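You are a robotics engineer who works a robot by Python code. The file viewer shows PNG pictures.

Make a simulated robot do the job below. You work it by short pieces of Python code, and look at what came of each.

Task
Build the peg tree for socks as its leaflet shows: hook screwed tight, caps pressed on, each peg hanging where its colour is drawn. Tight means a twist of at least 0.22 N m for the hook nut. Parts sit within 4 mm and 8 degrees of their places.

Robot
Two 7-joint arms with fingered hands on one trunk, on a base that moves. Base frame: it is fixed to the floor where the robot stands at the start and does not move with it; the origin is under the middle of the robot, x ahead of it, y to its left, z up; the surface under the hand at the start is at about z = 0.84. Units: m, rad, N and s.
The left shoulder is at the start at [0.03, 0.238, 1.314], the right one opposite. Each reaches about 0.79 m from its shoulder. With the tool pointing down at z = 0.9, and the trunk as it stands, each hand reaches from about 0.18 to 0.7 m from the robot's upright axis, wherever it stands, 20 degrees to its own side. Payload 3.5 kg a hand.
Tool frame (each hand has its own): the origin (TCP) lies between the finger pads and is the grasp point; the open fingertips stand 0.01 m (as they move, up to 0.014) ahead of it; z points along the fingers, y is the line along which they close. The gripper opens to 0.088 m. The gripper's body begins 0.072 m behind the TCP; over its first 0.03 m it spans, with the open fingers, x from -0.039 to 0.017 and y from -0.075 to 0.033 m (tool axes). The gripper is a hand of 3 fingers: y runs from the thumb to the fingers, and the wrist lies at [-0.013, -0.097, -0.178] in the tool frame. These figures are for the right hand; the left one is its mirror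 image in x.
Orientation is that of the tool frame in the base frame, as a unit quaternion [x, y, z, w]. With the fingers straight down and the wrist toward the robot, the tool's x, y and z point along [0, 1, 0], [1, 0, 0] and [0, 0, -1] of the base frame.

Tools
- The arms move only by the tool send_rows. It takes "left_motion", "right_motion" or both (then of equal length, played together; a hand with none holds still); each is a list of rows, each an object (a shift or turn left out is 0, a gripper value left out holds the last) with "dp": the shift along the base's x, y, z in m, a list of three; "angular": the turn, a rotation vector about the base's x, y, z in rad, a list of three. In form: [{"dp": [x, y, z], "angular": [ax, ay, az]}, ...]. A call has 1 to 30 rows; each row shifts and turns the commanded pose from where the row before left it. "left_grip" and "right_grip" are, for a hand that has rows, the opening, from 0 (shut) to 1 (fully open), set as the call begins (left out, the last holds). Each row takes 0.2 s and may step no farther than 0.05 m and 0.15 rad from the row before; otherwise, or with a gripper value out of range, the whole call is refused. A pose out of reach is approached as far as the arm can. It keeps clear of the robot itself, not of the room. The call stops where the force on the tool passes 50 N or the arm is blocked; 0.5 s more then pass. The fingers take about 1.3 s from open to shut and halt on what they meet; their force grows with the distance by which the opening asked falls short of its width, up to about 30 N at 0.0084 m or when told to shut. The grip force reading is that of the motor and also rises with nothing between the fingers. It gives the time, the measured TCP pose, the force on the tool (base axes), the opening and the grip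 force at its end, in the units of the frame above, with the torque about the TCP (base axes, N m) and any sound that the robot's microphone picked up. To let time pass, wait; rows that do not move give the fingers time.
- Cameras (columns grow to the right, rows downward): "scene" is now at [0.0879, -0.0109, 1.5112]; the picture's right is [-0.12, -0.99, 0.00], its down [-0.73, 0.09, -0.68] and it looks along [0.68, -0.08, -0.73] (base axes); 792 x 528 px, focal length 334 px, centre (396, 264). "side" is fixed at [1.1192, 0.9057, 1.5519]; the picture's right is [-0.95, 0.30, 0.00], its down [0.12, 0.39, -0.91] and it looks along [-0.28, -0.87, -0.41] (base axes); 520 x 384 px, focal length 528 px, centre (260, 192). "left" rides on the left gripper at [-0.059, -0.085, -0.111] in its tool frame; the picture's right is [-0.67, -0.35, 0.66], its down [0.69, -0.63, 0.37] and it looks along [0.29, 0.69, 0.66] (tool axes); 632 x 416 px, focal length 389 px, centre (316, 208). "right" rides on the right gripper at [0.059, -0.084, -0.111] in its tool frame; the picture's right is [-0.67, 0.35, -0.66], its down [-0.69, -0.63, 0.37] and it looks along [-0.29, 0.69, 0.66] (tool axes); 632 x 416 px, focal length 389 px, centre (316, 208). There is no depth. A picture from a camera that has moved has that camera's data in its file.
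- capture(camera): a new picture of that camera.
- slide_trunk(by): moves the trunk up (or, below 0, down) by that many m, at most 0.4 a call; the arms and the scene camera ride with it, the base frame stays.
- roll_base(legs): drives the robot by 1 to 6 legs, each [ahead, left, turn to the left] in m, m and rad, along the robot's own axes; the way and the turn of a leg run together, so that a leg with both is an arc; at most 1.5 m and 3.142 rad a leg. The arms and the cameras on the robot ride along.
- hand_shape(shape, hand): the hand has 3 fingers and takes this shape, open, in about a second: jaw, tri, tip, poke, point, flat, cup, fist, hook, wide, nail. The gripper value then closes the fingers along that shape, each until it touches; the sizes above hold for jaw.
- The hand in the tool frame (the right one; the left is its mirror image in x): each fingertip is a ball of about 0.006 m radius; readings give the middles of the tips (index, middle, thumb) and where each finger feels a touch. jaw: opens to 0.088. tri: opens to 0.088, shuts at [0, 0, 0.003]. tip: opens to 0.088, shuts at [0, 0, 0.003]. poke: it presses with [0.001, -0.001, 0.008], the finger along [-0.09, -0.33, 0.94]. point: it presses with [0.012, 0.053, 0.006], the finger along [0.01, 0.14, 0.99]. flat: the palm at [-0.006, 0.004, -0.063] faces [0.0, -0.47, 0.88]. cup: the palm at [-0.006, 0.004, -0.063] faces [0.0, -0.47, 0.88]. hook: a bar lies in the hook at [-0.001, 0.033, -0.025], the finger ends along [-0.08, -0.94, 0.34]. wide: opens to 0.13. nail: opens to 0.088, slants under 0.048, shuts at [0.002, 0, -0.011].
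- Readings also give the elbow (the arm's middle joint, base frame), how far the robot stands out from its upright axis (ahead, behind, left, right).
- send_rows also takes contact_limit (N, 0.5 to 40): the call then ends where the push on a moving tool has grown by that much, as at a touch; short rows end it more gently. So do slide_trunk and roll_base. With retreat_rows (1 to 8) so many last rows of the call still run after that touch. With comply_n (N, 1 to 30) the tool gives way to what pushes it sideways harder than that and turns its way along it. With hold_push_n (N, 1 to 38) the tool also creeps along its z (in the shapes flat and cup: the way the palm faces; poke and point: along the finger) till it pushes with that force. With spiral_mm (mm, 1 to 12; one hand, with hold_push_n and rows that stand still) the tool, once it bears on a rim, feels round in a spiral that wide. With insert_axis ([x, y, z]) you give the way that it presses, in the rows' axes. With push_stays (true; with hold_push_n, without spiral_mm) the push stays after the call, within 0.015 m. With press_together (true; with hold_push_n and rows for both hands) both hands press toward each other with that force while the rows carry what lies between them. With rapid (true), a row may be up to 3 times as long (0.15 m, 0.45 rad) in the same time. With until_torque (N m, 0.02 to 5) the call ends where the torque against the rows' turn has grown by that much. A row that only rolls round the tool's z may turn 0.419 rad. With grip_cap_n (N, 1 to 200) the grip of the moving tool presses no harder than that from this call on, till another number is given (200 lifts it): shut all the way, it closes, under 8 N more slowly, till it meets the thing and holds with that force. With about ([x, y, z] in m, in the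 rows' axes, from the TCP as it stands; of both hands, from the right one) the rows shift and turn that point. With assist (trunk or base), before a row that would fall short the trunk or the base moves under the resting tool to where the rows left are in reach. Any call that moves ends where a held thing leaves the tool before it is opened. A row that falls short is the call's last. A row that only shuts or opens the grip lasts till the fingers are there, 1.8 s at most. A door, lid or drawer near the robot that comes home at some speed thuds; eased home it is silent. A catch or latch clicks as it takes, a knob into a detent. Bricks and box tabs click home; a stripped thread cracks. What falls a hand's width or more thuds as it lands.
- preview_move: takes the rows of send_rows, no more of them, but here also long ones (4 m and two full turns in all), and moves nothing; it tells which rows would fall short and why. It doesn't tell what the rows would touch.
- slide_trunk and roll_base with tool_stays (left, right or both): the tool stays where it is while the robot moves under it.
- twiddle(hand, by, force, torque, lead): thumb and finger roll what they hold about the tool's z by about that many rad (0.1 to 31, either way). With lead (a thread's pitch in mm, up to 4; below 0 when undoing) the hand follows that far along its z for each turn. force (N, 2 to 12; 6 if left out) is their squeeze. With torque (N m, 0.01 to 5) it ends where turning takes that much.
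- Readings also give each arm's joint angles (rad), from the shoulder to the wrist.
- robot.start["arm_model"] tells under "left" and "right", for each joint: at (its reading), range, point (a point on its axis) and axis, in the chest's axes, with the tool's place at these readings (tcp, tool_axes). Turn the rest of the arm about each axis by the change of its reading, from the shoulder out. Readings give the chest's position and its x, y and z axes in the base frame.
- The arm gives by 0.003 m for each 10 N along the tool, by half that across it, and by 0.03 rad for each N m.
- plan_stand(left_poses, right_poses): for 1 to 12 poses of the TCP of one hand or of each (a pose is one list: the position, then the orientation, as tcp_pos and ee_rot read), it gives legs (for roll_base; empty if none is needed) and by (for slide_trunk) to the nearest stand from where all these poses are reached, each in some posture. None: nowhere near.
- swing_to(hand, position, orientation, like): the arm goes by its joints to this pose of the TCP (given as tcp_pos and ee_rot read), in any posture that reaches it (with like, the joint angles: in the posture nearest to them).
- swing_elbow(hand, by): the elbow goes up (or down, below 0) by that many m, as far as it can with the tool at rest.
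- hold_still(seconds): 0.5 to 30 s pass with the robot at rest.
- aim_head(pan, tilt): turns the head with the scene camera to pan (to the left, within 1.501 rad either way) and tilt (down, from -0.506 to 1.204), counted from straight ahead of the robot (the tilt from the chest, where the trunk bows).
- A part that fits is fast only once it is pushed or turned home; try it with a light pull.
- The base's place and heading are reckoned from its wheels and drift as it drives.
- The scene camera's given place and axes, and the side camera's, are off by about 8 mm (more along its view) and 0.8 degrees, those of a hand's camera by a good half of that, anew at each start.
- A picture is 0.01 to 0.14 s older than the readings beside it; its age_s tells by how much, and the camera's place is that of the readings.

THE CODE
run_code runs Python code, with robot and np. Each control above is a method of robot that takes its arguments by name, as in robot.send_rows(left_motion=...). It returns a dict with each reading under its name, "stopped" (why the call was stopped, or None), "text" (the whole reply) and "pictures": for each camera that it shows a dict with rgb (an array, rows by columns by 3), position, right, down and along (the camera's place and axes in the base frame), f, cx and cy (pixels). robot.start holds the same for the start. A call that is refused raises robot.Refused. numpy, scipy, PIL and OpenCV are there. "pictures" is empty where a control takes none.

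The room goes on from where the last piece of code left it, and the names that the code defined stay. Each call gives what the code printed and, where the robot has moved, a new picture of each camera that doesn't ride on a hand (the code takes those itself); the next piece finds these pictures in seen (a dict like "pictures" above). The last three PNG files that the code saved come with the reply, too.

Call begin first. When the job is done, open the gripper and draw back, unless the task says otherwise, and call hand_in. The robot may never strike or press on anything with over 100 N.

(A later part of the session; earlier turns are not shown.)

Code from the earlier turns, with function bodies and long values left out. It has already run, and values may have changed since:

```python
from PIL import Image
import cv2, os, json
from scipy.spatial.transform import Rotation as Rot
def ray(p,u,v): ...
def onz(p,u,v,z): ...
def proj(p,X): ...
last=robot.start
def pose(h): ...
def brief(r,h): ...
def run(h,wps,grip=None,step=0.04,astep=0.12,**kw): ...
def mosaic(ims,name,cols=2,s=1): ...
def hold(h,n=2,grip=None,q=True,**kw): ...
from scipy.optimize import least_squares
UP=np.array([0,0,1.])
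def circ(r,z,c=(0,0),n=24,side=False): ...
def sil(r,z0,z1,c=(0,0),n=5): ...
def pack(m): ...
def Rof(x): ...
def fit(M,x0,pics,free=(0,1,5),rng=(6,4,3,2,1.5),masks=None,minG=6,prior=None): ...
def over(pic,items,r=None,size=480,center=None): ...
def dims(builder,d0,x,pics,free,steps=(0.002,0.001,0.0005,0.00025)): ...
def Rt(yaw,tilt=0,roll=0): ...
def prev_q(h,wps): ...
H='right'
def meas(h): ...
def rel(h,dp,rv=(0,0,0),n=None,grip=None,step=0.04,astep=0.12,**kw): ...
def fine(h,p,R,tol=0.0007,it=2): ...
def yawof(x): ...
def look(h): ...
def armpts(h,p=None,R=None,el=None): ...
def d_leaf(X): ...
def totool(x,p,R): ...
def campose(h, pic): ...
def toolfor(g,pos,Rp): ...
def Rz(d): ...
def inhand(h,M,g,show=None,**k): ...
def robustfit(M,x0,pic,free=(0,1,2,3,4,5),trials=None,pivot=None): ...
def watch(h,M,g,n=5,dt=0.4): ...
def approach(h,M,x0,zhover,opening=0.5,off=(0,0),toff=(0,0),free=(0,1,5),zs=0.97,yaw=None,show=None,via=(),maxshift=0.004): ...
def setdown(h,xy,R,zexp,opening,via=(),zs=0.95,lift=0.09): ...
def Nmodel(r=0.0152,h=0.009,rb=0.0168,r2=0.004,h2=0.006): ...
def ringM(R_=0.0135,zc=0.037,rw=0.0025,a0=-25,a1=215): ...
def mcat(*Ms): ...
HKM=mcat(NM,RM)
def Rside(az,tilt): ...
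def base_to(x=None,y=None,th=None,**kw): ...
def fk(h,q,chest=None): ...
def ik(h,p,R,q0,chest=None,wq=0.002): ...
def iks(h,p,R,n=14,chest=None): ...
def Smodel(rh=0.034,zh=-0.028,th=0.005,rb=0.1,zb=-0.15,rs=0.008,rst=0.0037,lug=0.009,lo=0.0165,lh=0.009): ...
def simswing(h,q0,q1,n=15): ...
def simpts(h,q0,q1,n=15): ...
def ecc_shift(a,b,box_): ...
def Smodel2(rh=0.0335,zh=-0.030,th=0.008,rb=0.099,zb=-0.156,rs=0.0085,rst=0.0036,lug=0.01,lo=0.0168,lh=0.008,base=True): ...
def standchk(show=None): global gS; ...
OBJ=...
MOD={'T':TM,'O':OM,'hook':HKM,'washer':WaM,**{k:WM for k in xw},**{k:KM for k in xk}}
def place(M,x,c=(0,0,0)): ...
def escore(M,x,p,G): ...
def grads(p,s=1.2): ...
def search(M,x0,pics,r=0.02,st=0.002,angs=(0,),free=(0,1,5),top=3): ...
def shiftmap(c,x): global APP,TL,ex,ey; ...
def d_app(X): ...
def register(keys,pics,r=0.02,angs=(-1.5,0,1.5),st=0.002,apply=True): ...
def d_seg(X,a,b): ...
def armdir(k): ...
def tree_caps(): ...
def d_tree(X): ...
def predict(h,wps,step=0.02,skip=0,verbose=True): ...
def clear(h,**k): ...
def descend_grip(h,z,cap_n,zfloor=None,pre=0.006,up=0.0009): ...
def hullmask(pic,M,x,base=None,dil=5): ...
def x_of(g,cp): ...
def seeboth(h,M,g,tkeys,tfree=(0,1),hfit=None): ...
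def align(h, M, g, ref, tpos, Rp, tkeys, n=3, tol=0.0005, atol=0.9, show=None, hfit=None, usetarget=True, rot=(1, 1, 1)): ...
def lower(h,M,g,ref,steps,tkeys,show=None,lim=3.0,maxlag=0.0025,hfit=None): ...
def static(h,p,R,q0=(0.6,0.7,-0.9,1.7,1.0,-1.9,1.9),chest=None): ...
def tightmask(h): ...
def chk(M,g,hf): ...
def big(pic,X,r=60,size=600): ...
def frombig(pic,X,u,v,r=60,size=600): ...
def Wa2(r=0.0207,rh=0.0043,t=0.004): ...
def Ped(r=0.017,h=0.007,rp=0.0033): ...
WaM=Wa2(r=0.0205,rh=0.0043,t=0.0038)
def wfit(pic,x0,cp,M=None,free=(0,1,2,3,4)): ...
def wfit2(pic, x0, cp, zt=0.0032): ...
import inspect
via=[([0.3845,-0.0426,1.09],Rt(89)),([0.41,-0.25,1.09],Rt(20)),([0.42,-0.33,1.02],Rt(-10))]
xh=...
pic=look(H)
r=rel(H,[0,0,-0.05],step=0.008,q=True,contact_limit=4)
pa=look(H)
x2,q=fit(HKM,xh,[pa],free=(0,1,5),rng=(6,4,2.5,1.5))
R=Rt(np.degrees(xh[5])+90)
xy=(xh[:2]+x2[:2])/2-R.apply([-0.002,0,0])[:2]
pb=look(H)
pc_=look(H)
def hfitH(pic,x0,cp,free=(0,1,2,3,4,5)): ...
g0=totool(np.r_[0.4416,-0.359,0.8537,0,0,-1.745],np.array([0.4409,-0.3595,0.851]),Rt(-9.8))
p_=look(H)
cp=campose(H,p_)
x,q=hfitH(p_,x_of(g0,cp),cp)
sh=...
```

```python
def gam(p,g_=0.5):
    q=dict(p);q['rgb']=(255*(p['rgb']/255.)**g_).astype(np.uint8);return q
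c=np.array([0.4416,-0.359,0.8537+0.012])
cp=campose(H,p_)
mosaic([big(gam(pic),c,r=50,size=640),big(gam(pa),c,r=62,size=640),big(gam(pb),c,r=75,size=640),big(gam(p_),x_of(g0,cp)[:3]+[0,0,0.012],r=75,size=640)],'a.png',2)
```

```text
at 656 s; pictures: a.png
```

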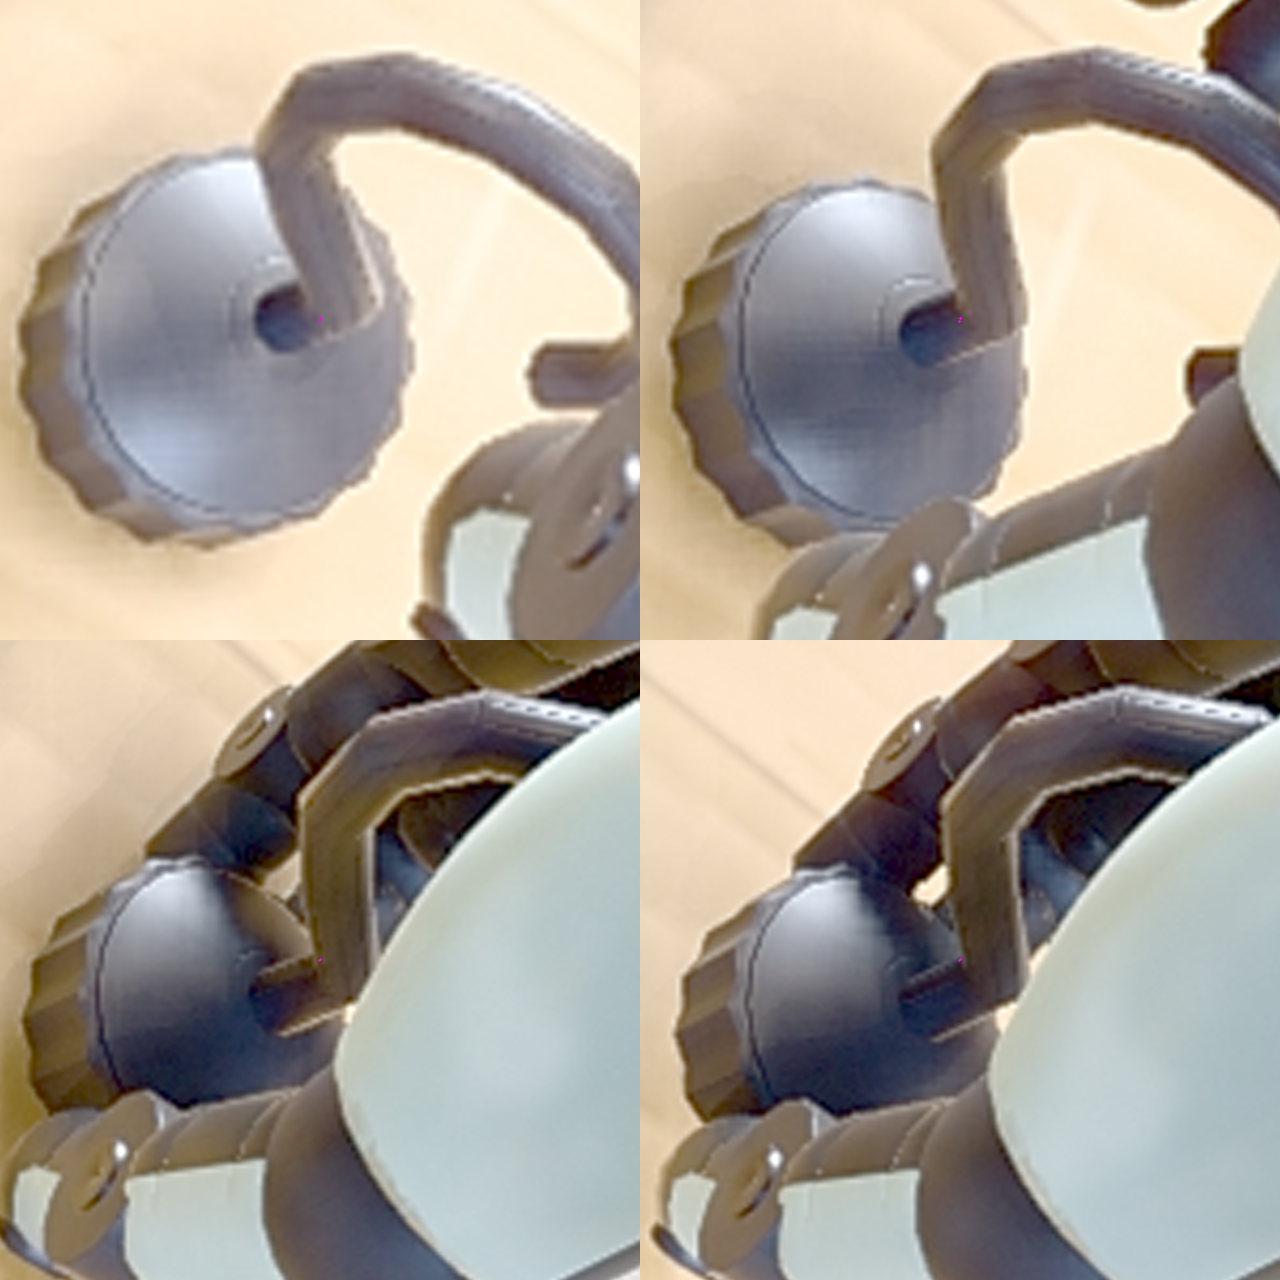

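```python
def unbig(p,c,r,size,pts):
    u=proj(p,c);return u-r+np.array(pts,float)*(2*r/size)
# points on the groove line, picked from the enlarged pictures
G1=unbig(pic,c,50,640,[(87,330),(93,270),(112,225),(150,185),(95,390),(120,455),(160,495),(215,516),(260,514)])
G2=unbig(pa,c,62,640,[(748-640,330),(754-640,280),(775-640,232),(812-640,198),(752-640,390),(775-640,455),(812-640,497),(870-640,520)])
G3=unbig(pb,c,75,640,[(99,1010-640),(102,965-640),(117,915-640),(150,877-640),(105,1060-640),(123,1098-640)])
c4=x_of(g0,cp)[:3]+[0,0,0.012]
G4=unbig(p_,c4,75,640,[(750-640,1015-640),(753-640,965-640),(768-640,915-640),(800-640,880-640),(757-640,1065-640),(774-640,1103-640)])
def res(v):
    out=[]
    for p,G in((pic,G1),(pa,G2)):
        for u in G: X=onz(p,u,v[2]);out.append(np.hypot(*(X[:2]-v[:2]))-v[3])
    return np.array(out)*1000
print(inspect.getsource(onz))
for z in (0.850,0.852,0.854,0.856):
    for p,G in((pic,G1),(pa,G2),(pb,G3)):
        P=np.array([onz(p,u,z)[:2] for u in G])
        s=least_squares(lambda v:(np.hypot(*(P-v[:2]).T)-v[2])*1000,[0.4416,-0.359,0.014]);print(z,s.x,np.abs(s.fun).max().round(2))
# picture shifts between gripped-on-table and lifted
A=cv2.cvtColor(gam(pb)['rgb'],cv2.COLOR_RGB2GRAY).astype(np.float32);B=cv2.cvtColor(gam(p_)['rgb'],cv2.COLOR_RGB2GRAY).astype(np.float32)
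for nm,(x0,y0,x1,y1) in dict(nut=(258,232,300,282),ring=(322,190,372,240),thumb=(255,290,300,320)).items():
    T=cv2.resize(A[y0:y1,x0:x1],None,fx=4,fy=4,interpolation=cv2.INTER_CUBIC);I=cv2.resize(B[y0-6:y1+6,x0-6:x1+6],None,fx=4,fy=4,interpolation=cv2.INTER_CUBIC)
    m=cv2.matchTemplate(I,T,cv2.TM_CCOEFF_NORMED);k=np.unravel_index(m.argmax(),m.shape);print(nm,(k[1]-24)/4,(k[0]-24)/4,m.max())
```

```text
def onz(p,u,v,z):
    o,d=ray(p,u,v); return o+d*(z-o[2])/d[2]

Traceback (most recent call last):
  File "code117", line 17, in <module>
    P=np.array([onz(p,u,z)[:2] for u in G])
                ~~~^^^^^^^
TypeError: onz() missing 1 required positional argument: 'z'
at 656 s; pictures: none, as the robot has not moved
```

```python
for z in (0.848,0.850,0.852,0.854):
    for p,G in((pic,G1),(pa,G2),(pb,G3)):
        P=np.array([onz(p,*u,z)[:2] for u in G])
        s=least_squares(lambda v:(np.hypot(*(P-v[:2]).T)-v[2])*1000,[0.4416,-0.359,0.014]);print(z,s.x,np.abs(s.fun).max().round(2))
A=cv2.cvtColor(gam(pb)['rgb'],cv2.COLOR_RGB2GRAY).astype(np.float32);B=cv2.cvtColor(gam(p_)['rgb'],cv2.COLOR_RGB2GRAY).astype(np.float32)
def shiftpx(A,B,box,m_=6):
    x0,y0,x1,y1=box
    T=cv2.resize(A[y0:y1,x0:x1],None,fx=4,fy=4,interpolation=cv2.INTER_CUBIC);I=cv2.resize(B[y0-m_:y1+m_,x0-m_:x1+m_],None,fx=4,fy=4,interpolation=cv2.INTER_CUBIC)
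    m=cv2.matchTemplate(I,T,cv2.TM_CCOEFF_NORMED);k=np.unravel_index(m.argmax(),m.shape);return (k[1]-4*m_)/4,(k[0]-4*m_)/4,round(float(m.max()),2)
for nm,b in dict(nut=(262,232,300,282),ring=(322,190,372,240),thumb=(258,290,300,320)).items(): print(nm,shiftpx(A,B,b))
```

```text
0.848 [ 0.4455 -0.3611  0.0155] 0.42
0.848 [ 0.4459 -0.3636  0.0158] 0.42
0.848 [ 0.4438 -0.3651  0.0169] 0.26
0.85 [ 0.4447 -0.3603  0.0154] 0.42
0.85 [ 0.4447 -0.3625  0.0156] 0.42
0.85 [ 0.4423 -0.3637  0.0166] 0.26
0.852 [ 0.4439 -0.3596  0.0152] 0.41
0.852 [ 0.4436 -0.3615  0.0154] 0.41
0.852 [ 0.4409 -0.3624  0.0163] 0.25
0.854 [ 0.443  -0.3589  0.0151] 0.41
0.854 [ 0.4425 -0.3605  0.0152] 0.4
0.854 [ 0.4394 -0.3611  0.016 ] 0.25
nut (np.float64(-0.25), np.float64(0.0), 0.95)
ring (np.float64(3.5), np.float64(-4.0), 0.76)
thumb (np.float64(0.5), np.float64(-0.5), 0.91)
at 656 s; pictures: none, as the robot has not moved
```

```python
def blend(pa_,pb_,box,s=7,g_=0.45):
    A=cv2.cvtColor(gam(pa_,g_)['rgb'],cv2.COLOR_RGB2GRAY);B=cv2.cvtColor(gam(pb_,g_)['rgb'],cv2.COLOR_RGB2GRAY)
    x0,y0,x1,y1=box
    f=lambda I:cv2.resize(I[y0:y1,x0:x1],None,fx=s,fy=s,interpolation=cv2.INTER_CUBIC)
    return np.dstack([f(A),f(B),f(B)])
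Image.fromarray(blend(pb,p_,(245,175,405,325))).save('a.png')
```

```text
at 656 s; pictures: a.png
```

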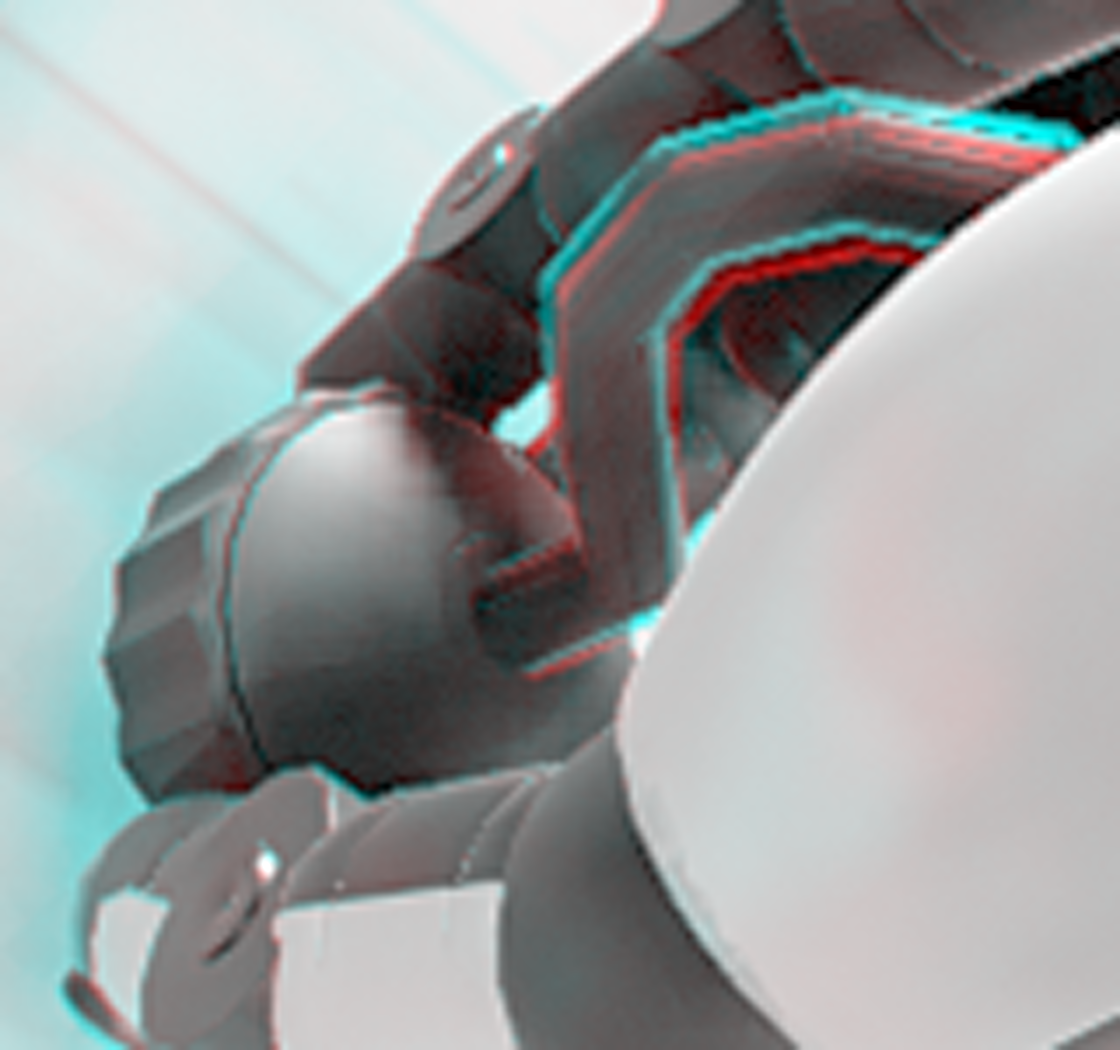

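```python
p0,R0=pose(H)
ST=np.array([0.3847,-0.0424])
gN=np.array([-0.002,-0.0007,0.0])
def tcp_for(yaw,z,xy=None,g_=None):
    R=Rt(yaw);g_=gN if g_ is None else g_;xy=ST if xy is None else xy
    return np.r_[xy-R.apply(g_)[:2],z],R
wps=[([p0[0],p0[1],0.96],R0),([0.42,-0.33,1.02],Rt(-10)),([0.41,-0.25,1.07],Rt(20)),tcp_for(89,1.07),tcp_for(130,1.06),tcp_for(160,1.05)]
print(prev_q(H,wps));predict(H,wps)
r=run(H,wps,q=True,step=0.03,astep=0.1);brief(r,H)
fine(H,*tcp_for(160,1.04))
p5=look(H);print(clear(H),last['right_touch'],last['right_joint angles'],last["right joints allow a turn about the tool's z of"])
mosaic([gam(p5,0.7),Image.fromarray(blend(pb,p5,(245,175,405,325),s=3))],'a.png',2)
```

```text
every row is in reach
right fingertips at the last pose, as now bent (base frame): [[0.367, -0.044, 1.046], [0.37, -0.031, 1.047], [0.402, -0.052, 1.048]]
  to [ 0.441 -0.357  0.96 ] tree 0.116 (6) leaf 0.026 app 0.464 margin 0.51 err 0.0000 elbow [ 0.19 -0.52  1.32]
  to [ 0.42 -0.33  1.02] tree 0.133 (6) leaf 0.045 app 0.449 margin 0.31 err 0.0000 elbow [ 0.18 -0.52  1.37]
  to [ 0.41 -0.25  1.07] tree 0.101 (0) leaf 0.091 app 0.430 margin 0.23 err 0.0000 elbow [ 0.18 -0.51  1.38]
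  to [ 0.383 -0.042  1.07 ] tree 0.059 (0) leaf 0.166 app 0.202 margin 0.24 err 0.0000 elbow [ 0.29 -0.41  1.26]
  to [ 0.383 -0.043  1.06 ] tree 0.056 (0) leaf 0.175 app 0.203 margin 0.47 err 0.0000 elbow [ 0.31 -0.36  1.24]
  to [ 0.383 -0.044  1.05 ] tree 0.046 (0) leaf 0.176 app 0.217 margin 0.23 err 0.0000 elbow [ 0.33 -0.31  1.24]
right pos [ 0.3819 -0.0438  1.0498] rpy [ -0.2   0.1 159.8] F [0.5, -0.1, -0.5] T [0.0, -0.03, -0.01] w 0.0221 gf 11.9 stop None
tree 0.037 leaf 0.181 app 0.222 elbow [0.3275, -0.311, 1.234] [[0.0034, 0.0119, 0.0026], [-0.008, 0.0131, 0.0035], [-0.0011, -0.0149, 0.0027]] [1.044, 0.888, -0.988, 1.417, 2.604, -1.969, -1.025] [3.142, -2.967]
at 666 s; pictures: scene, side, a.png
```

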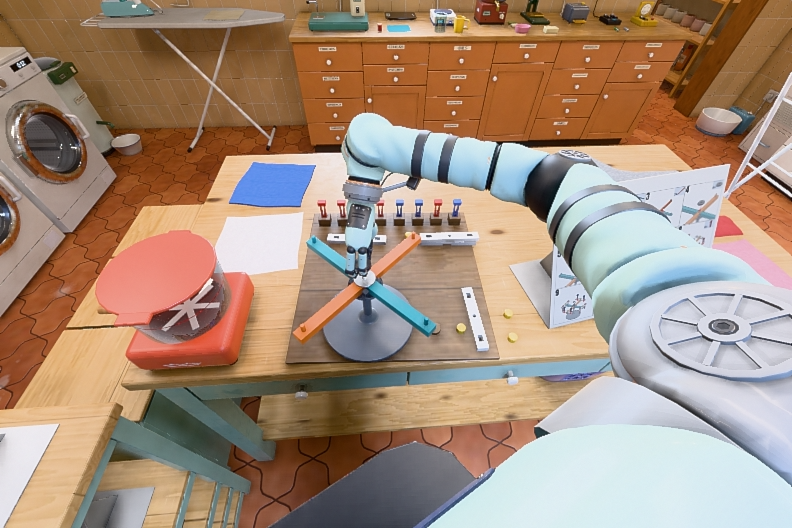

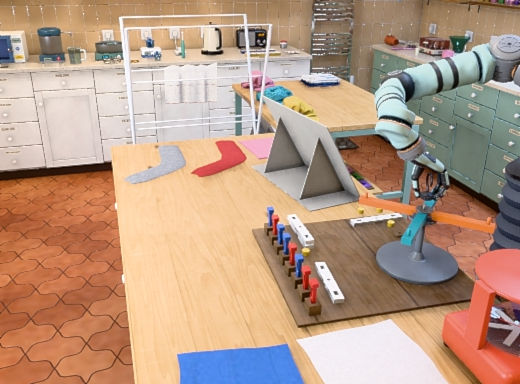

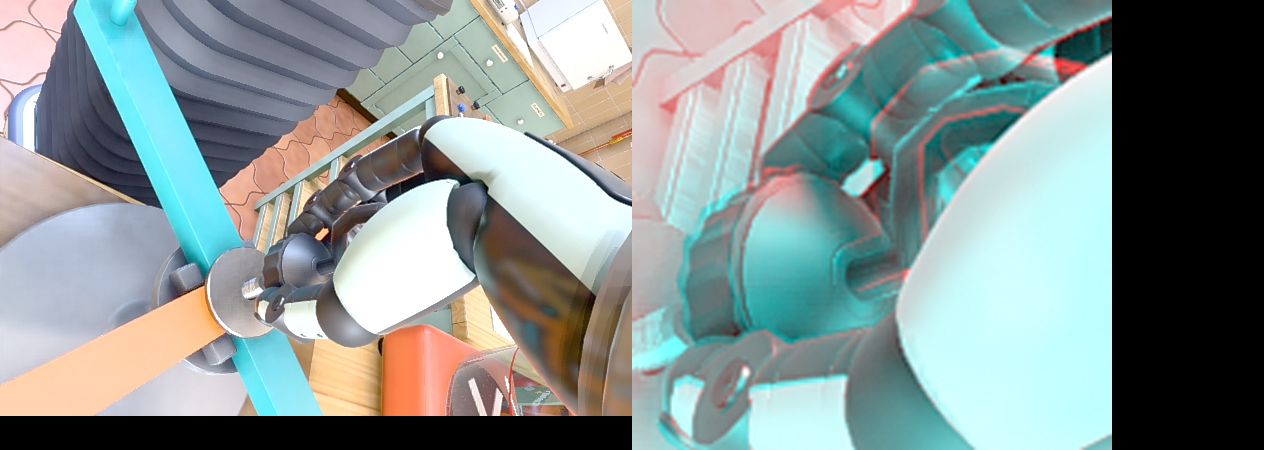

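```python
def crop(p,box,s,g_=0.55):
    x0,y0,x1,y1=box;return cv2.resize(gam(p,g_)['rgb'][y0:y1,x0:x1],None,fx=s,fy=s,interpolation=cv2.INTER_CUBIC)
b=(230,175,410,325)
mosaic([crop(pb,b,4.5),crop(p5,b,4.5,0.7)],'a.png',2)
```

```text
at 666 s; pictures: a.png
```

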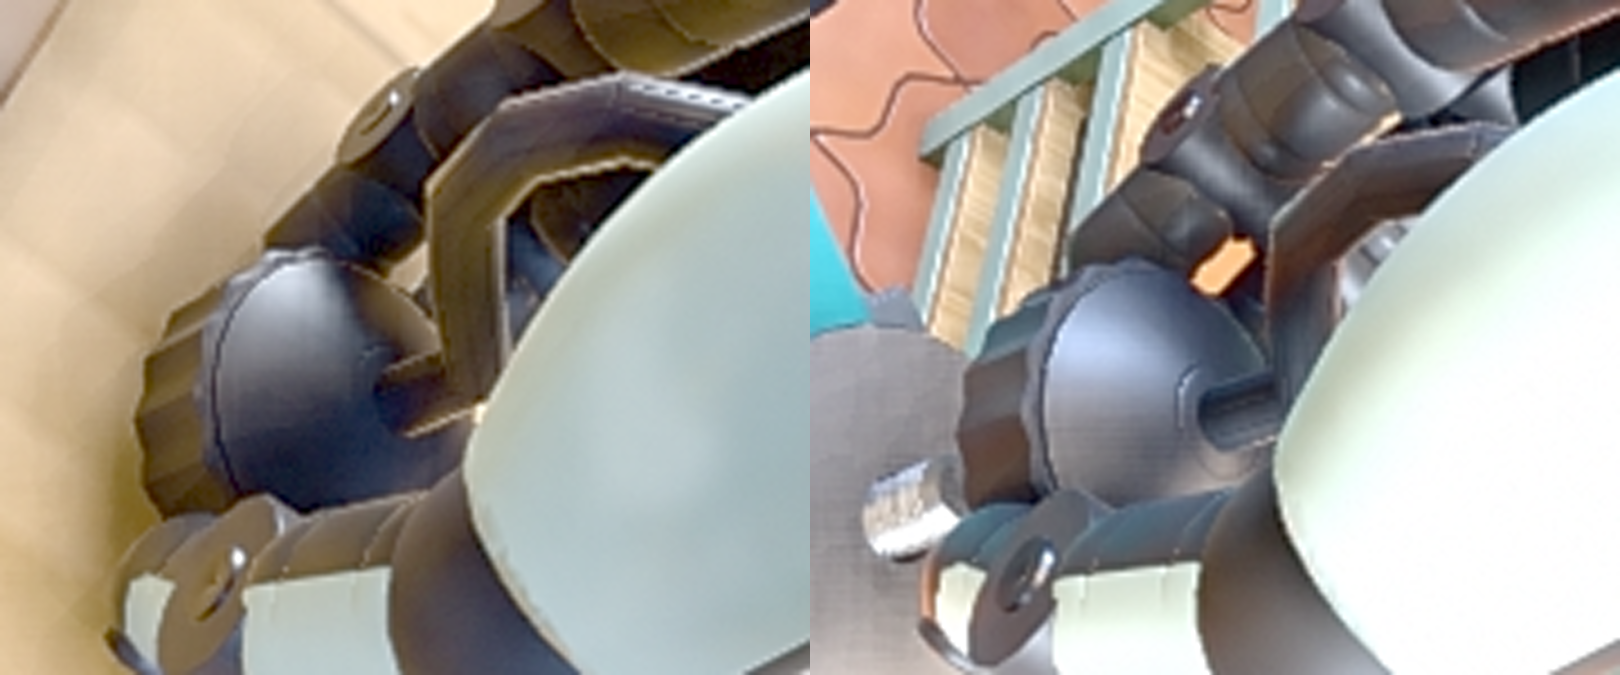

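```python
def onplane(p,u,P0,n):
    o,d=ray(p,*u);return o+d*((P0-o)@n)/(d@n)
az=np.radians(-99.8);e1=np.array([np.cos(az),np.sin(az),0]);nn=np.array([-e1[1],e1[0],0])
V1=unbig(pic,c,50,640,[(285,320),(340,305),(295,150),(318,102),(405,92),(515,135)])
V2=unbig(pa,c,62,640,[(285,335),(350,315),(328,165),(370,103),(455,88),(568,120)])
V3=np.array([(398,405),(470,385),(465,205),(520,140),(622,115)])/4.5+[230,175]
for p,V,P0 in((pic,V1,[0.4428,-0.3588,0.8545]),(pa,V2,[0.4422,-0.3603,0.8545]),(pb,V3,[0.4392,-0.3609,0.8545])):
    P0=np.array(P0);Q=np.array([onplane(p,u,P0,nn)-P0 for u in V]);print(np.c_[Q@e1,Q[:,2]].round(4).tolist())
```

```text
[[-0.0001, 0.0049], [0.0005, 0.013], [-0.0136, 0.0271], [-0.0162, 0.0346], [-0.0138, 0.0434], [-0.007, 0.0488]]
[[-0.0006, 0.0048], [-0.0, 0.0135], [-0.0133, 0.0259], [-0.0163, 0.0347], [-0.0143, 0.0424], [-0.0082, 0.0483]]
[[-0.0011, 0.0049], [-0.0003, 0.0128], [-0.0148, 0.026], [-0.0174, 0.034], [-0.0156, 0.042]]
at 666 s; pictures: none, as the robot has not moved
```

```python
def hookmodel(rg=0.015,rb=0.0163,hb=0.0095,R_=0.016,zc=0.0343,rw=0.0028,ze=0.013,zs=0.005):
    m=circ(rg,0,n=48)+circ(rb,-hb,n=48,side=True)
    V=[(0,zs+0.001),(0,ze)]+[(R_*np.cos(np.radians(a)),zc+R_*np.sin(np.radians(a))) for a in range(210,-31,-30)]
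    for a,b in zip(V[:-1],V[1:]):
        a=np.array([a[0],0,a[1]]);b=np.array([b[0],0,b[1]]);L=np.linalg.norm(b-a);t=(b-a)/L
        for s_ in np.linspace(0.002,L-0.002,max(2,int(L/0.0016))):
            for sg in(1,-1): m.append((a+t*s_,t,UP,UP,sg*rw))
    return pack(m)
d0=dict(rg=0.015,rb=0.0163,hb=0.0095,R_=0.016,zc=0.0343,rw=0.0028)
HK2=hookmodel(**d0);sh=[]
for p,P0 in((pic,[0.4428,-0.3588,0.8545]),(pa,[0.4422,-0.3603,0.8545]),(pb,[0.4392,-0.3609,0.8545])):
    pg=gam(p,0.55)
    if p is pb: pg['mask']=tightmask(H)
    d,x,s_=dims(hookmodel,d0,np.r_[P0,0,0,az],[pg],(0,1,5),steps=(0.0005,0.00025));print(d,x,s_)
    sh.append(over(pg,[(hookmodel(**d),x)],size=520,r=75,center=x[:3]+[0,0,0.015]))
mosaic(sh,'a.png',3)
```

```text
{'rg': 0.01475, 'rb': 0.0163, 'hb': 0.01, 'R_': 0.016, 'zc': 0.03455, 'rw': 0.00255} [ 0.4429 -0.3588  0.8545  0.      0.     -1.7532] 67.53773
{'rg': 0.0145, 'rb': 0.01605, 'hb': 0.0095, 'R_': 0.016, 'zc': 0.03505, 'rw': 0.0028} [ 0.4421 -0.3598  0.8545  0.      0.     -1.7641] 66.102875
{'rg': 0.0145, 'rb': 0.0158, 'hb': 0.0095, 'R_': 0.016, 'zc': 0.03455, 'rw': 0.00305} [ 0.4392 -0.3595  0.8545  0.      0.     -1.7502] 66.523705
at 666 s; pictures: a.png
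```

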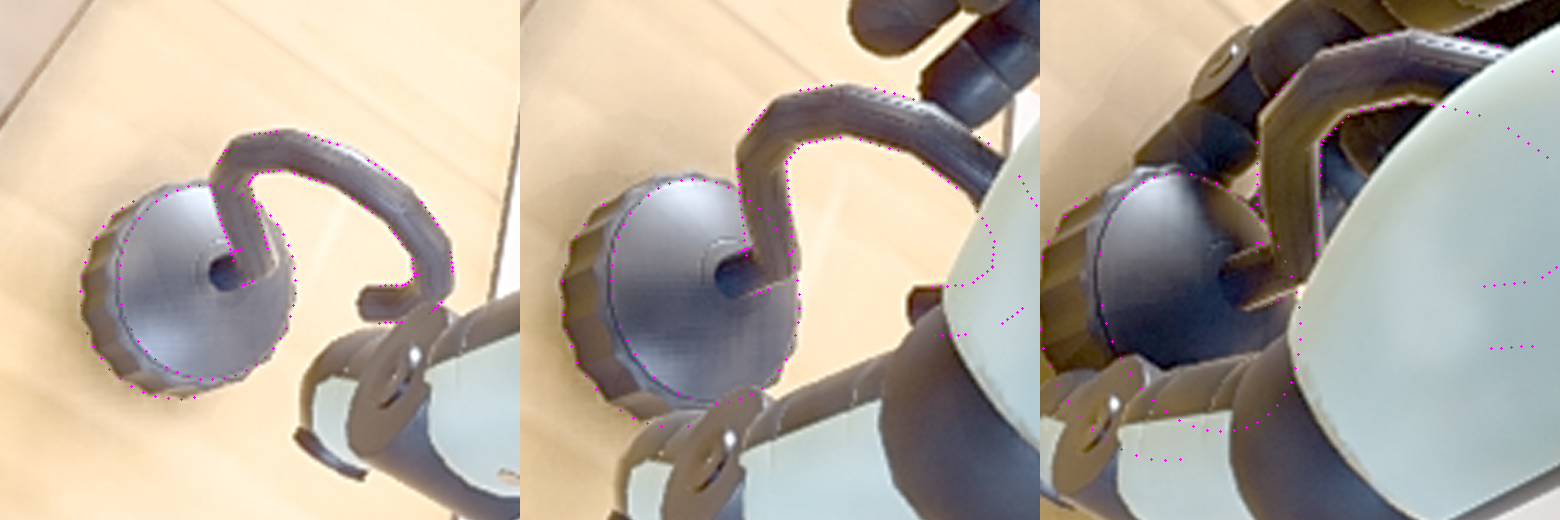

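```python
HK2=hookmodel(rg=0.0146,rb=0.016,hb=0.0096,R_=0.016,zc=0.0347,rw=0.0028)
HK3=place(HK2,np.r_[0,0,0.005,0,0,0])   # origin: middle of the band
FL=Rot.from_euler('y',180,degrees=True)   # tool -> upright tool frame (x flipped, z up)
def intool(pic,h=H):
    p,R=campose(h,pic);Ri=(R*FL).inv();q=dict(pic)
    q['position']=Ri.apply(pic['position']-p)
    for k in('right','down','along'): q[k]=Ri.apply(pic[k])
    return q
def hookfit(pic,x0,free=(0,2,3,4,5),trials=((0,0),(0,5),(0,-5),(4,0),(-4,0))):
    q=intool(gam(pic,0.6));q['mask']=tightmask(H);best=None
    for a,b in trials:
        x=np.array(x0,float);x[3]+=np.radians(a);x[4]+=np.radians(b)
        x,s=fit(HK3,x,[q],free=free,rng=(6,4,2.5,1.5));sc=s[0]/(0.3+s[1])
        if best is None or sc>best[0]: best=(sc,x,s)
    return best[1],best[2],over(q,[(HK3,best[1])],size=420,r=80,center=[0,0,0.012])
xb=np.r_[0.001,-0.001,-0.002,0,0,0];sh=[]
for p in (pb,p_,p5):
    x,s,im=hookfit(p,xb);sh.append(im);print((x[:3]*1000).round(1),np.degrees(x[3:]).round(1),s)
for k in range(3):
    hold(H,2);p=look(H);x,s,im=hookfit(p,x);sh.append(im);print((x[:3]*1000).round(1),np.degrees(x[3:]).round(1),s,last['right_touch'])
mosaic(sh,'a.png',3)
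```

```text
[ 2.2 -1.  -2.1] [ 1.6  0.2 -5.5] (91, 0.23)
[ 2.2 -1.  -1.9] [-1.1 -2.1 -0.6] (97, 0.28)
[ 3.7 -1.  -2.6] [ 0.7  3.2 -3. ] (74, 0.21)
[ 3.7 -1.  -2.5] [ 0.8  3.2 -3. ] (74, 0.22) [[0.0041, 0.0117, 0.003], [-0.0073, 0.0136, 0.0039], [-0.001, -0.0149, 0.0028]]
[ 3.8 -1.  -2.6] [-0.2  2.  -0.4] (81, 0.2) [[0.0045, 0.0123, 0.003], [-0.0081, 0.0132, 0.0035], [-0.0015, -0.016, 0.0028]]
[ 3.8 -1.  -2.6] [-0.2  2.  -0.4] (80, 0.21) [[0.0043, 0.0119, 0.0024], [-0.0084, 0.0129, 0.0042], [-0.0004, -0.0156, 0.0029]]
at 668 s; pictures: scene, side, a.png
```

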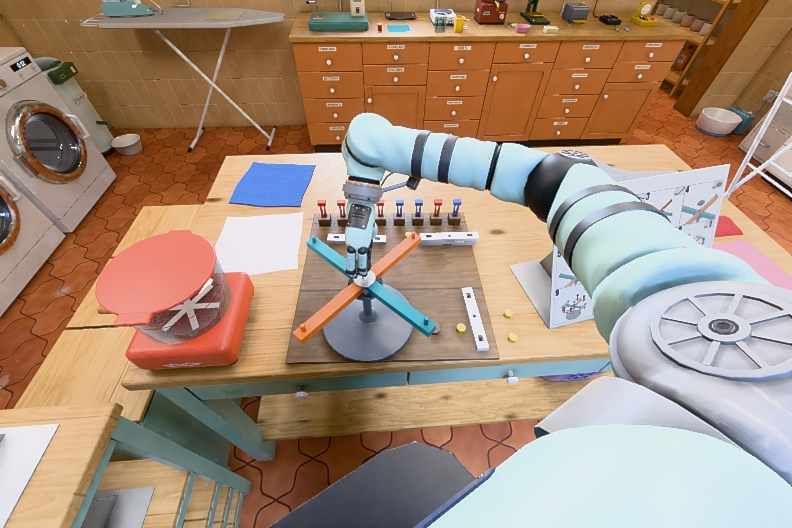

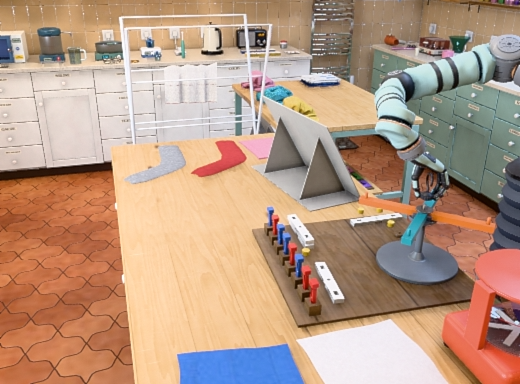

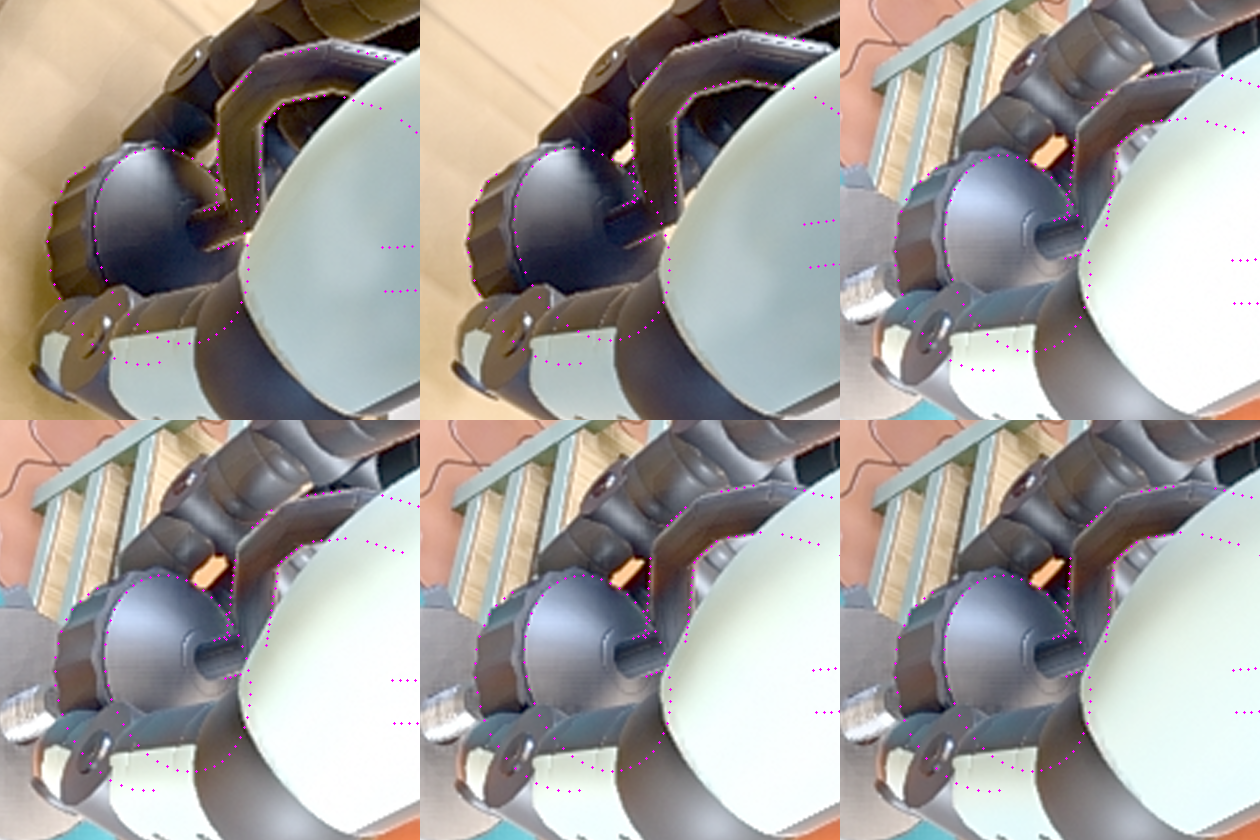

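```python
STUD=pack(sil(0.0039,0.0015,0.009,n=8))
XW=mcat(place(MOD['X'],OBJ['X'],np.r_[OBJ['X'][:2],0.998]))
def nutalign(show=None,move=True):
    global xN
    p=look(H);cp=campose(H,p);xN,s,im=hookfit(p,xN)
    Rw=cp[1]*FL*Rof(xN);cw=cp[0]+(cp[1]*FL).apply(xN[:3]);bot=cw+Rw.apply([0,0,-0.0046])
    xw=np.r_[cw,Rw.as_euler('xyz')];m=hullmask(p,HK3,xw,base=p['mask'])
    x1,q1=fit(XW,np.r_[ST,0.998,0,0,0],[p],free=(0,1,5),rng=(6,4,2.5,1.5),masks=[m])
    x2,q2=fit(WaM,np.r_[ST,0.998,0,0,0],[p],free=(0,1),rng=(6,4,2.5,1.5),masks=[m])
    x3,q3=fit(STUD,np.r_[ST,0.998,0,0,0],[p],free=(0,1),rng=(5,3,1.5),masks=[hullmask(p,HK3,xw,base=tightmask(H),dil=2)])
    print('nut bottom',bot,'tilt',np.degrees(xw[3:5]).round(1),'in hand',(xN[:3]*1000).round(1),np.degrees(xN[3:]).round(1),s)
    print('  cross',((x1[:2]-bot[:2])*1000).round(1),q1,'washer',((x2[:2]-bot[:2])*1000).round(1),q2,'stud',((x3[:2]-bot[:2])*1000).round(1),q3)
    if show is not None: show.append(over(gam(p,0.75),[(HK3,xw),(XW,x1),(WaM,x2),(STUD,x3)],size=520,r=110,center=bot))
    return bot,Rw,x1,x2,x3,cp
xN=x;sh=[]
bot,Rw,x1,x2,x3,cp=nutalign(sh)
e=(x1[:2]+x2[:2])/2-bot[:2]
rel(H,[*e,-0.012],step=0.004,q=True)
bot,Rw,x1,x2,x3,cp=nutalign(sh)
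mosaic(sh,'a.png',2)
```

```text
nut bottom [ 0.3859 -0.0416  1.0322] tilt [-0.2  2. ] in hand [ 3.8 -1.  -2.6] [-0.1  2.  -0.4] (80, 0.21)
  cross [-0.2 -0. ] (127, 0.22) washer [-2.3 -0.2] (62, 0.31) stud [-6.7  4.4] (12, 0.06)
nut bottom [ 0.3849 -0.0424  1.02  ] tilt [0.9 0.9] in hand [ 3.8 -1.  -2.8] [ 0.9  1.  -4.5] (78, 0.22)
  cross [0.5 0.5] (119, 0.15) washer [-1.7  0.4] (47, 0.29) stud [-0.2 -0. ] (2, 0.0)
at 670 s; pictures: scene, side, a.png
```

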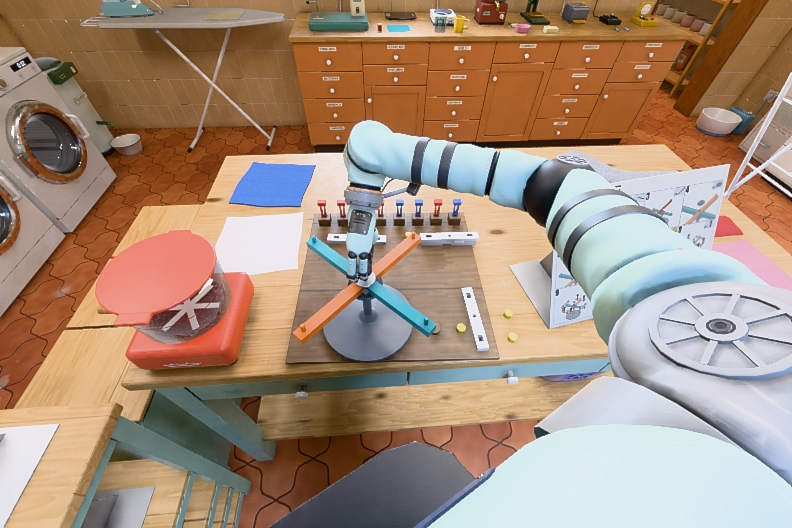

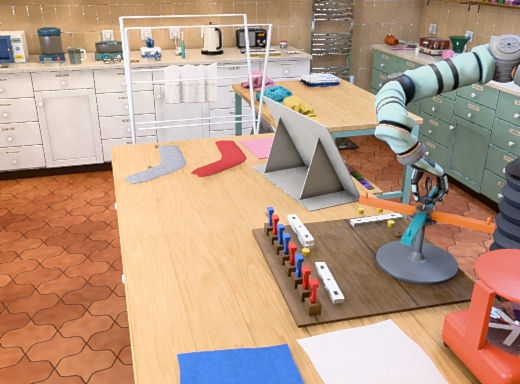

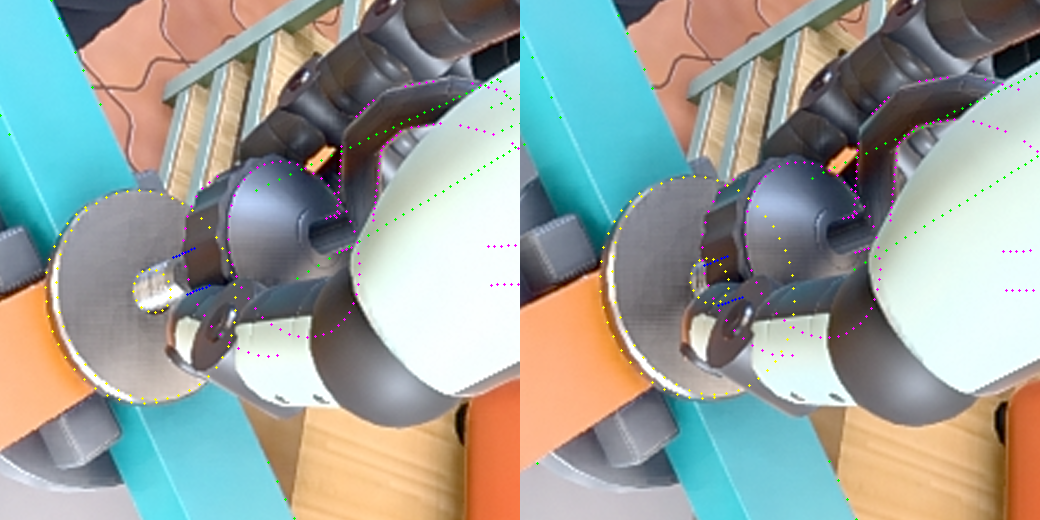

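```python
sh=[]
rel(H,[0.0,0.0004,-0.005],step=0.002,q=True)
for k in range(5):
    r=rel(H,[0,0,-0.002],step=0.001,q=True,contact_limit=2.0)
    bot,Rw,x1,x2,x3,cp=nutalign(sh);print(cp[0],last['right_force'],last['right_mean force'],r['stopped'],r.get('sound'))
    if r['stopped']: break
mosaic(sh,'a.png',3)
```

```text
nut bottom [ 0.3849 -0.0419  1.0168] tilt [1.1 2.4] in hand [ 4.  -1.  -2.7] [ 1.3  2.4 -2.6] (77, 0.22)
  cross [ 1.1 -0.6] (114, 0.09) washer [-0.9 -0.6] (46, 0.24) stud [-0.2 -0.5] (2, 0.0)
[ 0.3827 -0.0452  1.0241] [-0.1, -0.6, 1.8] [0.1, 0.37, 2.37] stopped in row 2 (right hand): the force on the tool changed by as much as was asked; the commanded pose now lies on the row's line, as far along as the tool got None
at 672 s; pictures: scene, side, a.png
```

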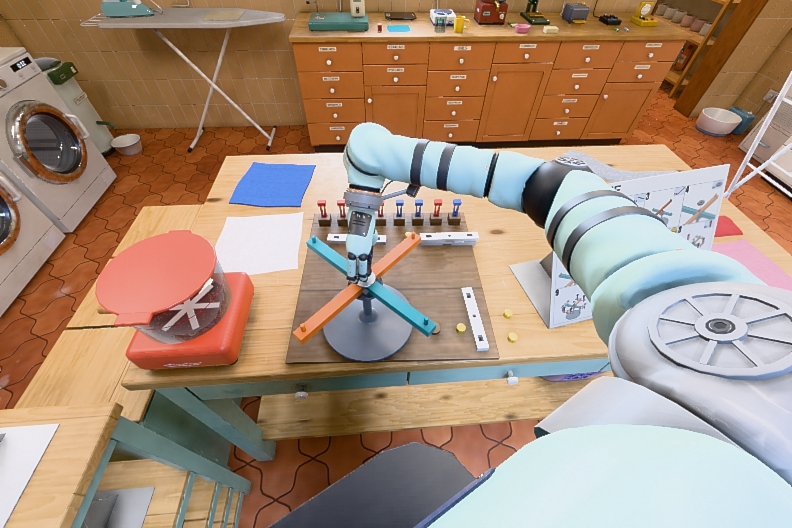

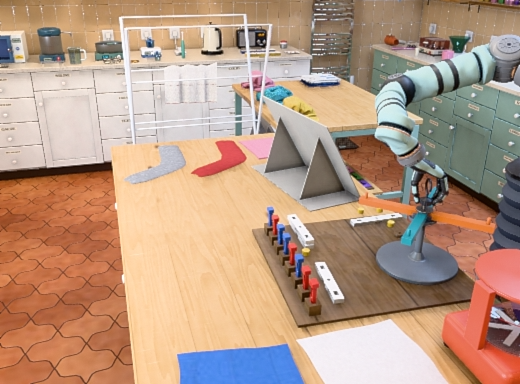

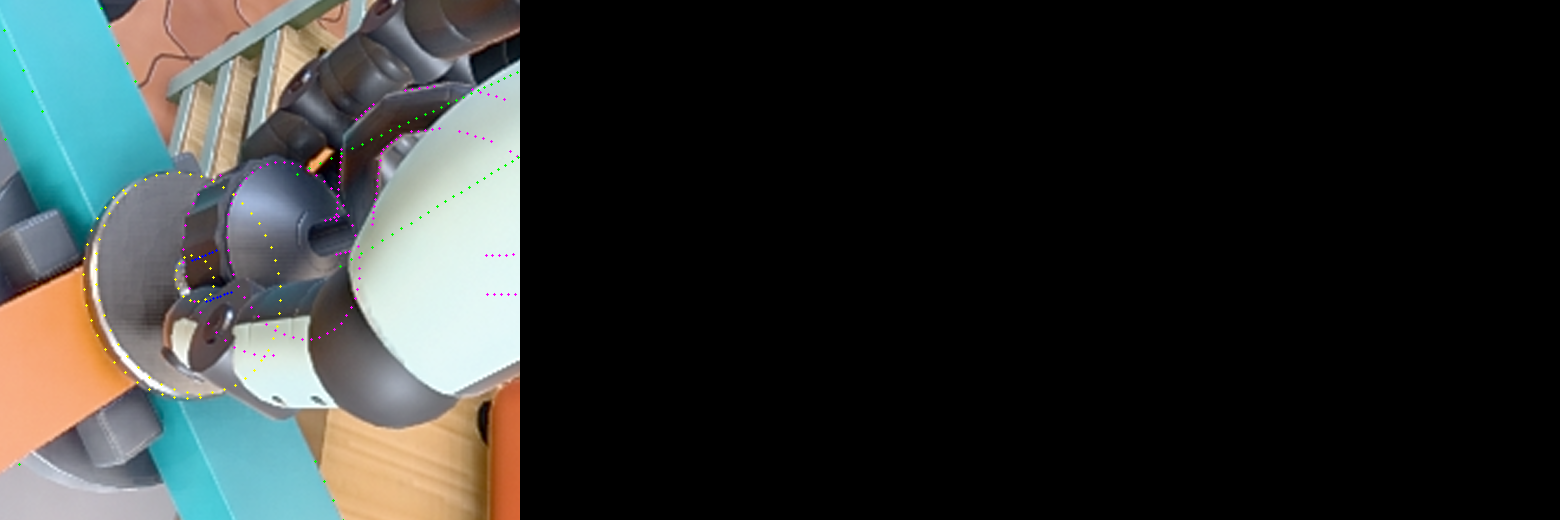

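```python
sh=[]
def rep(tag=''):
    r=last;print(tag,np.array(r['right_tcp_pos']),'F',r.get('right_mean force'),'T',r['right_ft_torque'],'w',r['right_grip_width'],r.get('sound',''),r['stopped'] or '')
r=hold(H,5,hold_push_n=3);rep('push');print([l for l in r['text'].split('\n')][:2])
bot,Rw,x1,x2,x3,cp=nutalign(sh)
for d in ([0.0015,0],[-0.0015,0],[-0.0015,0],[0.0015,0]):
    rel(H,[*d,0],n=2,q=True);hold(H,3);rep(str(d));bot,Rw,x1,x2,x3,cp=nutalign(sh)
mosaic(sh,'a.png',3)
```

```text
push [ 0.3828 -0.0455  1.0239] F [-0.07, 0.12, 2.58] T [0.0, -0.04, -0.01] w 0.0223  
['clock: 673.4', 'left_tcp_pos: [0.1634, 0.3469, 1.2]']
nut bottom [ 0.3847 -0.0418  1.0165] tilt [0.8 2.6] in hand [ 4.2 -1.  -2.6] [ 1.   2.7 -3.3] (77, 0.23)
  cross [ 1.3 -0.9] (114, 0.06) washer [-0.8 -0.8] (48, 0.26) stud [ 0.  -0.6] (2, 0.0)
[0.0015, 0] [ 0.3837 -0.0435  1.0247] F [-0.38, 0.03, 1.52] T [0.02, -0.02, 0.0] w 0.0223  
nut bottom [ 0.3869 -0.0411  1.0168] tilt [1.2 2.2] in hand [ 4.2 -1.  -2.8] [ 1.2  2.4 -2.1] (78, 0.19)
  cross [-0.4 -0.9] (115, 0.13) washer [-2.6 -1. ] (41, 0.21) stud [-2.2 -1.3] (2, 0.0)
[-0.0015, 0] [ 0.382  -0.0438  1.0245] F [0.77, -0.16, 1.79] T [0.03, -0.05, 0.01] w 0.022  
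nut bottom [ 0.3857 -0.0413  1.0176] tilt [1. 1.] in hand [ 4.1 -1.  -2.8] [ 1.1  1.1 -3.5] (83, 0.22)
  cross [ 0.4 -0.6] (117, 0.24) washer [-1.7 -0.7] (47, 0.25) stud [-1.  -1.1] (2, 0.0)
[-0.0015, 0] [ 0.3819 -0.0442  1.0236] F [1.12, 0.1, 1.61] T [0.03, -0.01, 0.02] w 0.022  
nut bottom [ 0.3836 -0.0411  1.0165] tilt [0.8 0.9] in hand [ 4.1 -1.  -2.9] [ 0.9  1.  -3.2] (81, 0.2)
  cross [ 1.6 -1.3] (113, 0.01) washer [-0.5 -1.3] (49, 0.32) stud [ 1.1 -1.3] (2, 0.0)
[0.0015, 0] [ 0.3824 -0.0444  1.0237] F [-0.19, 0.02, 1.35] T [0.02, 0.05, 0.09] w 0.0219  
nut bottom [ 0.3853 -0.0406  1.0171] tilt [0.7 1.2] in hand [ 4.3 -1.  -2.7] [ 0.9  1.3 -2.5] (79, 0.21)
  cross [ 1.  -0.9] (127, 0.12) washer [-1.  -0.9] (49, 0.28) stud [-0.6 -1.8] (2, 0.0)
at 680 s; pictures: scene, side, a.png
```

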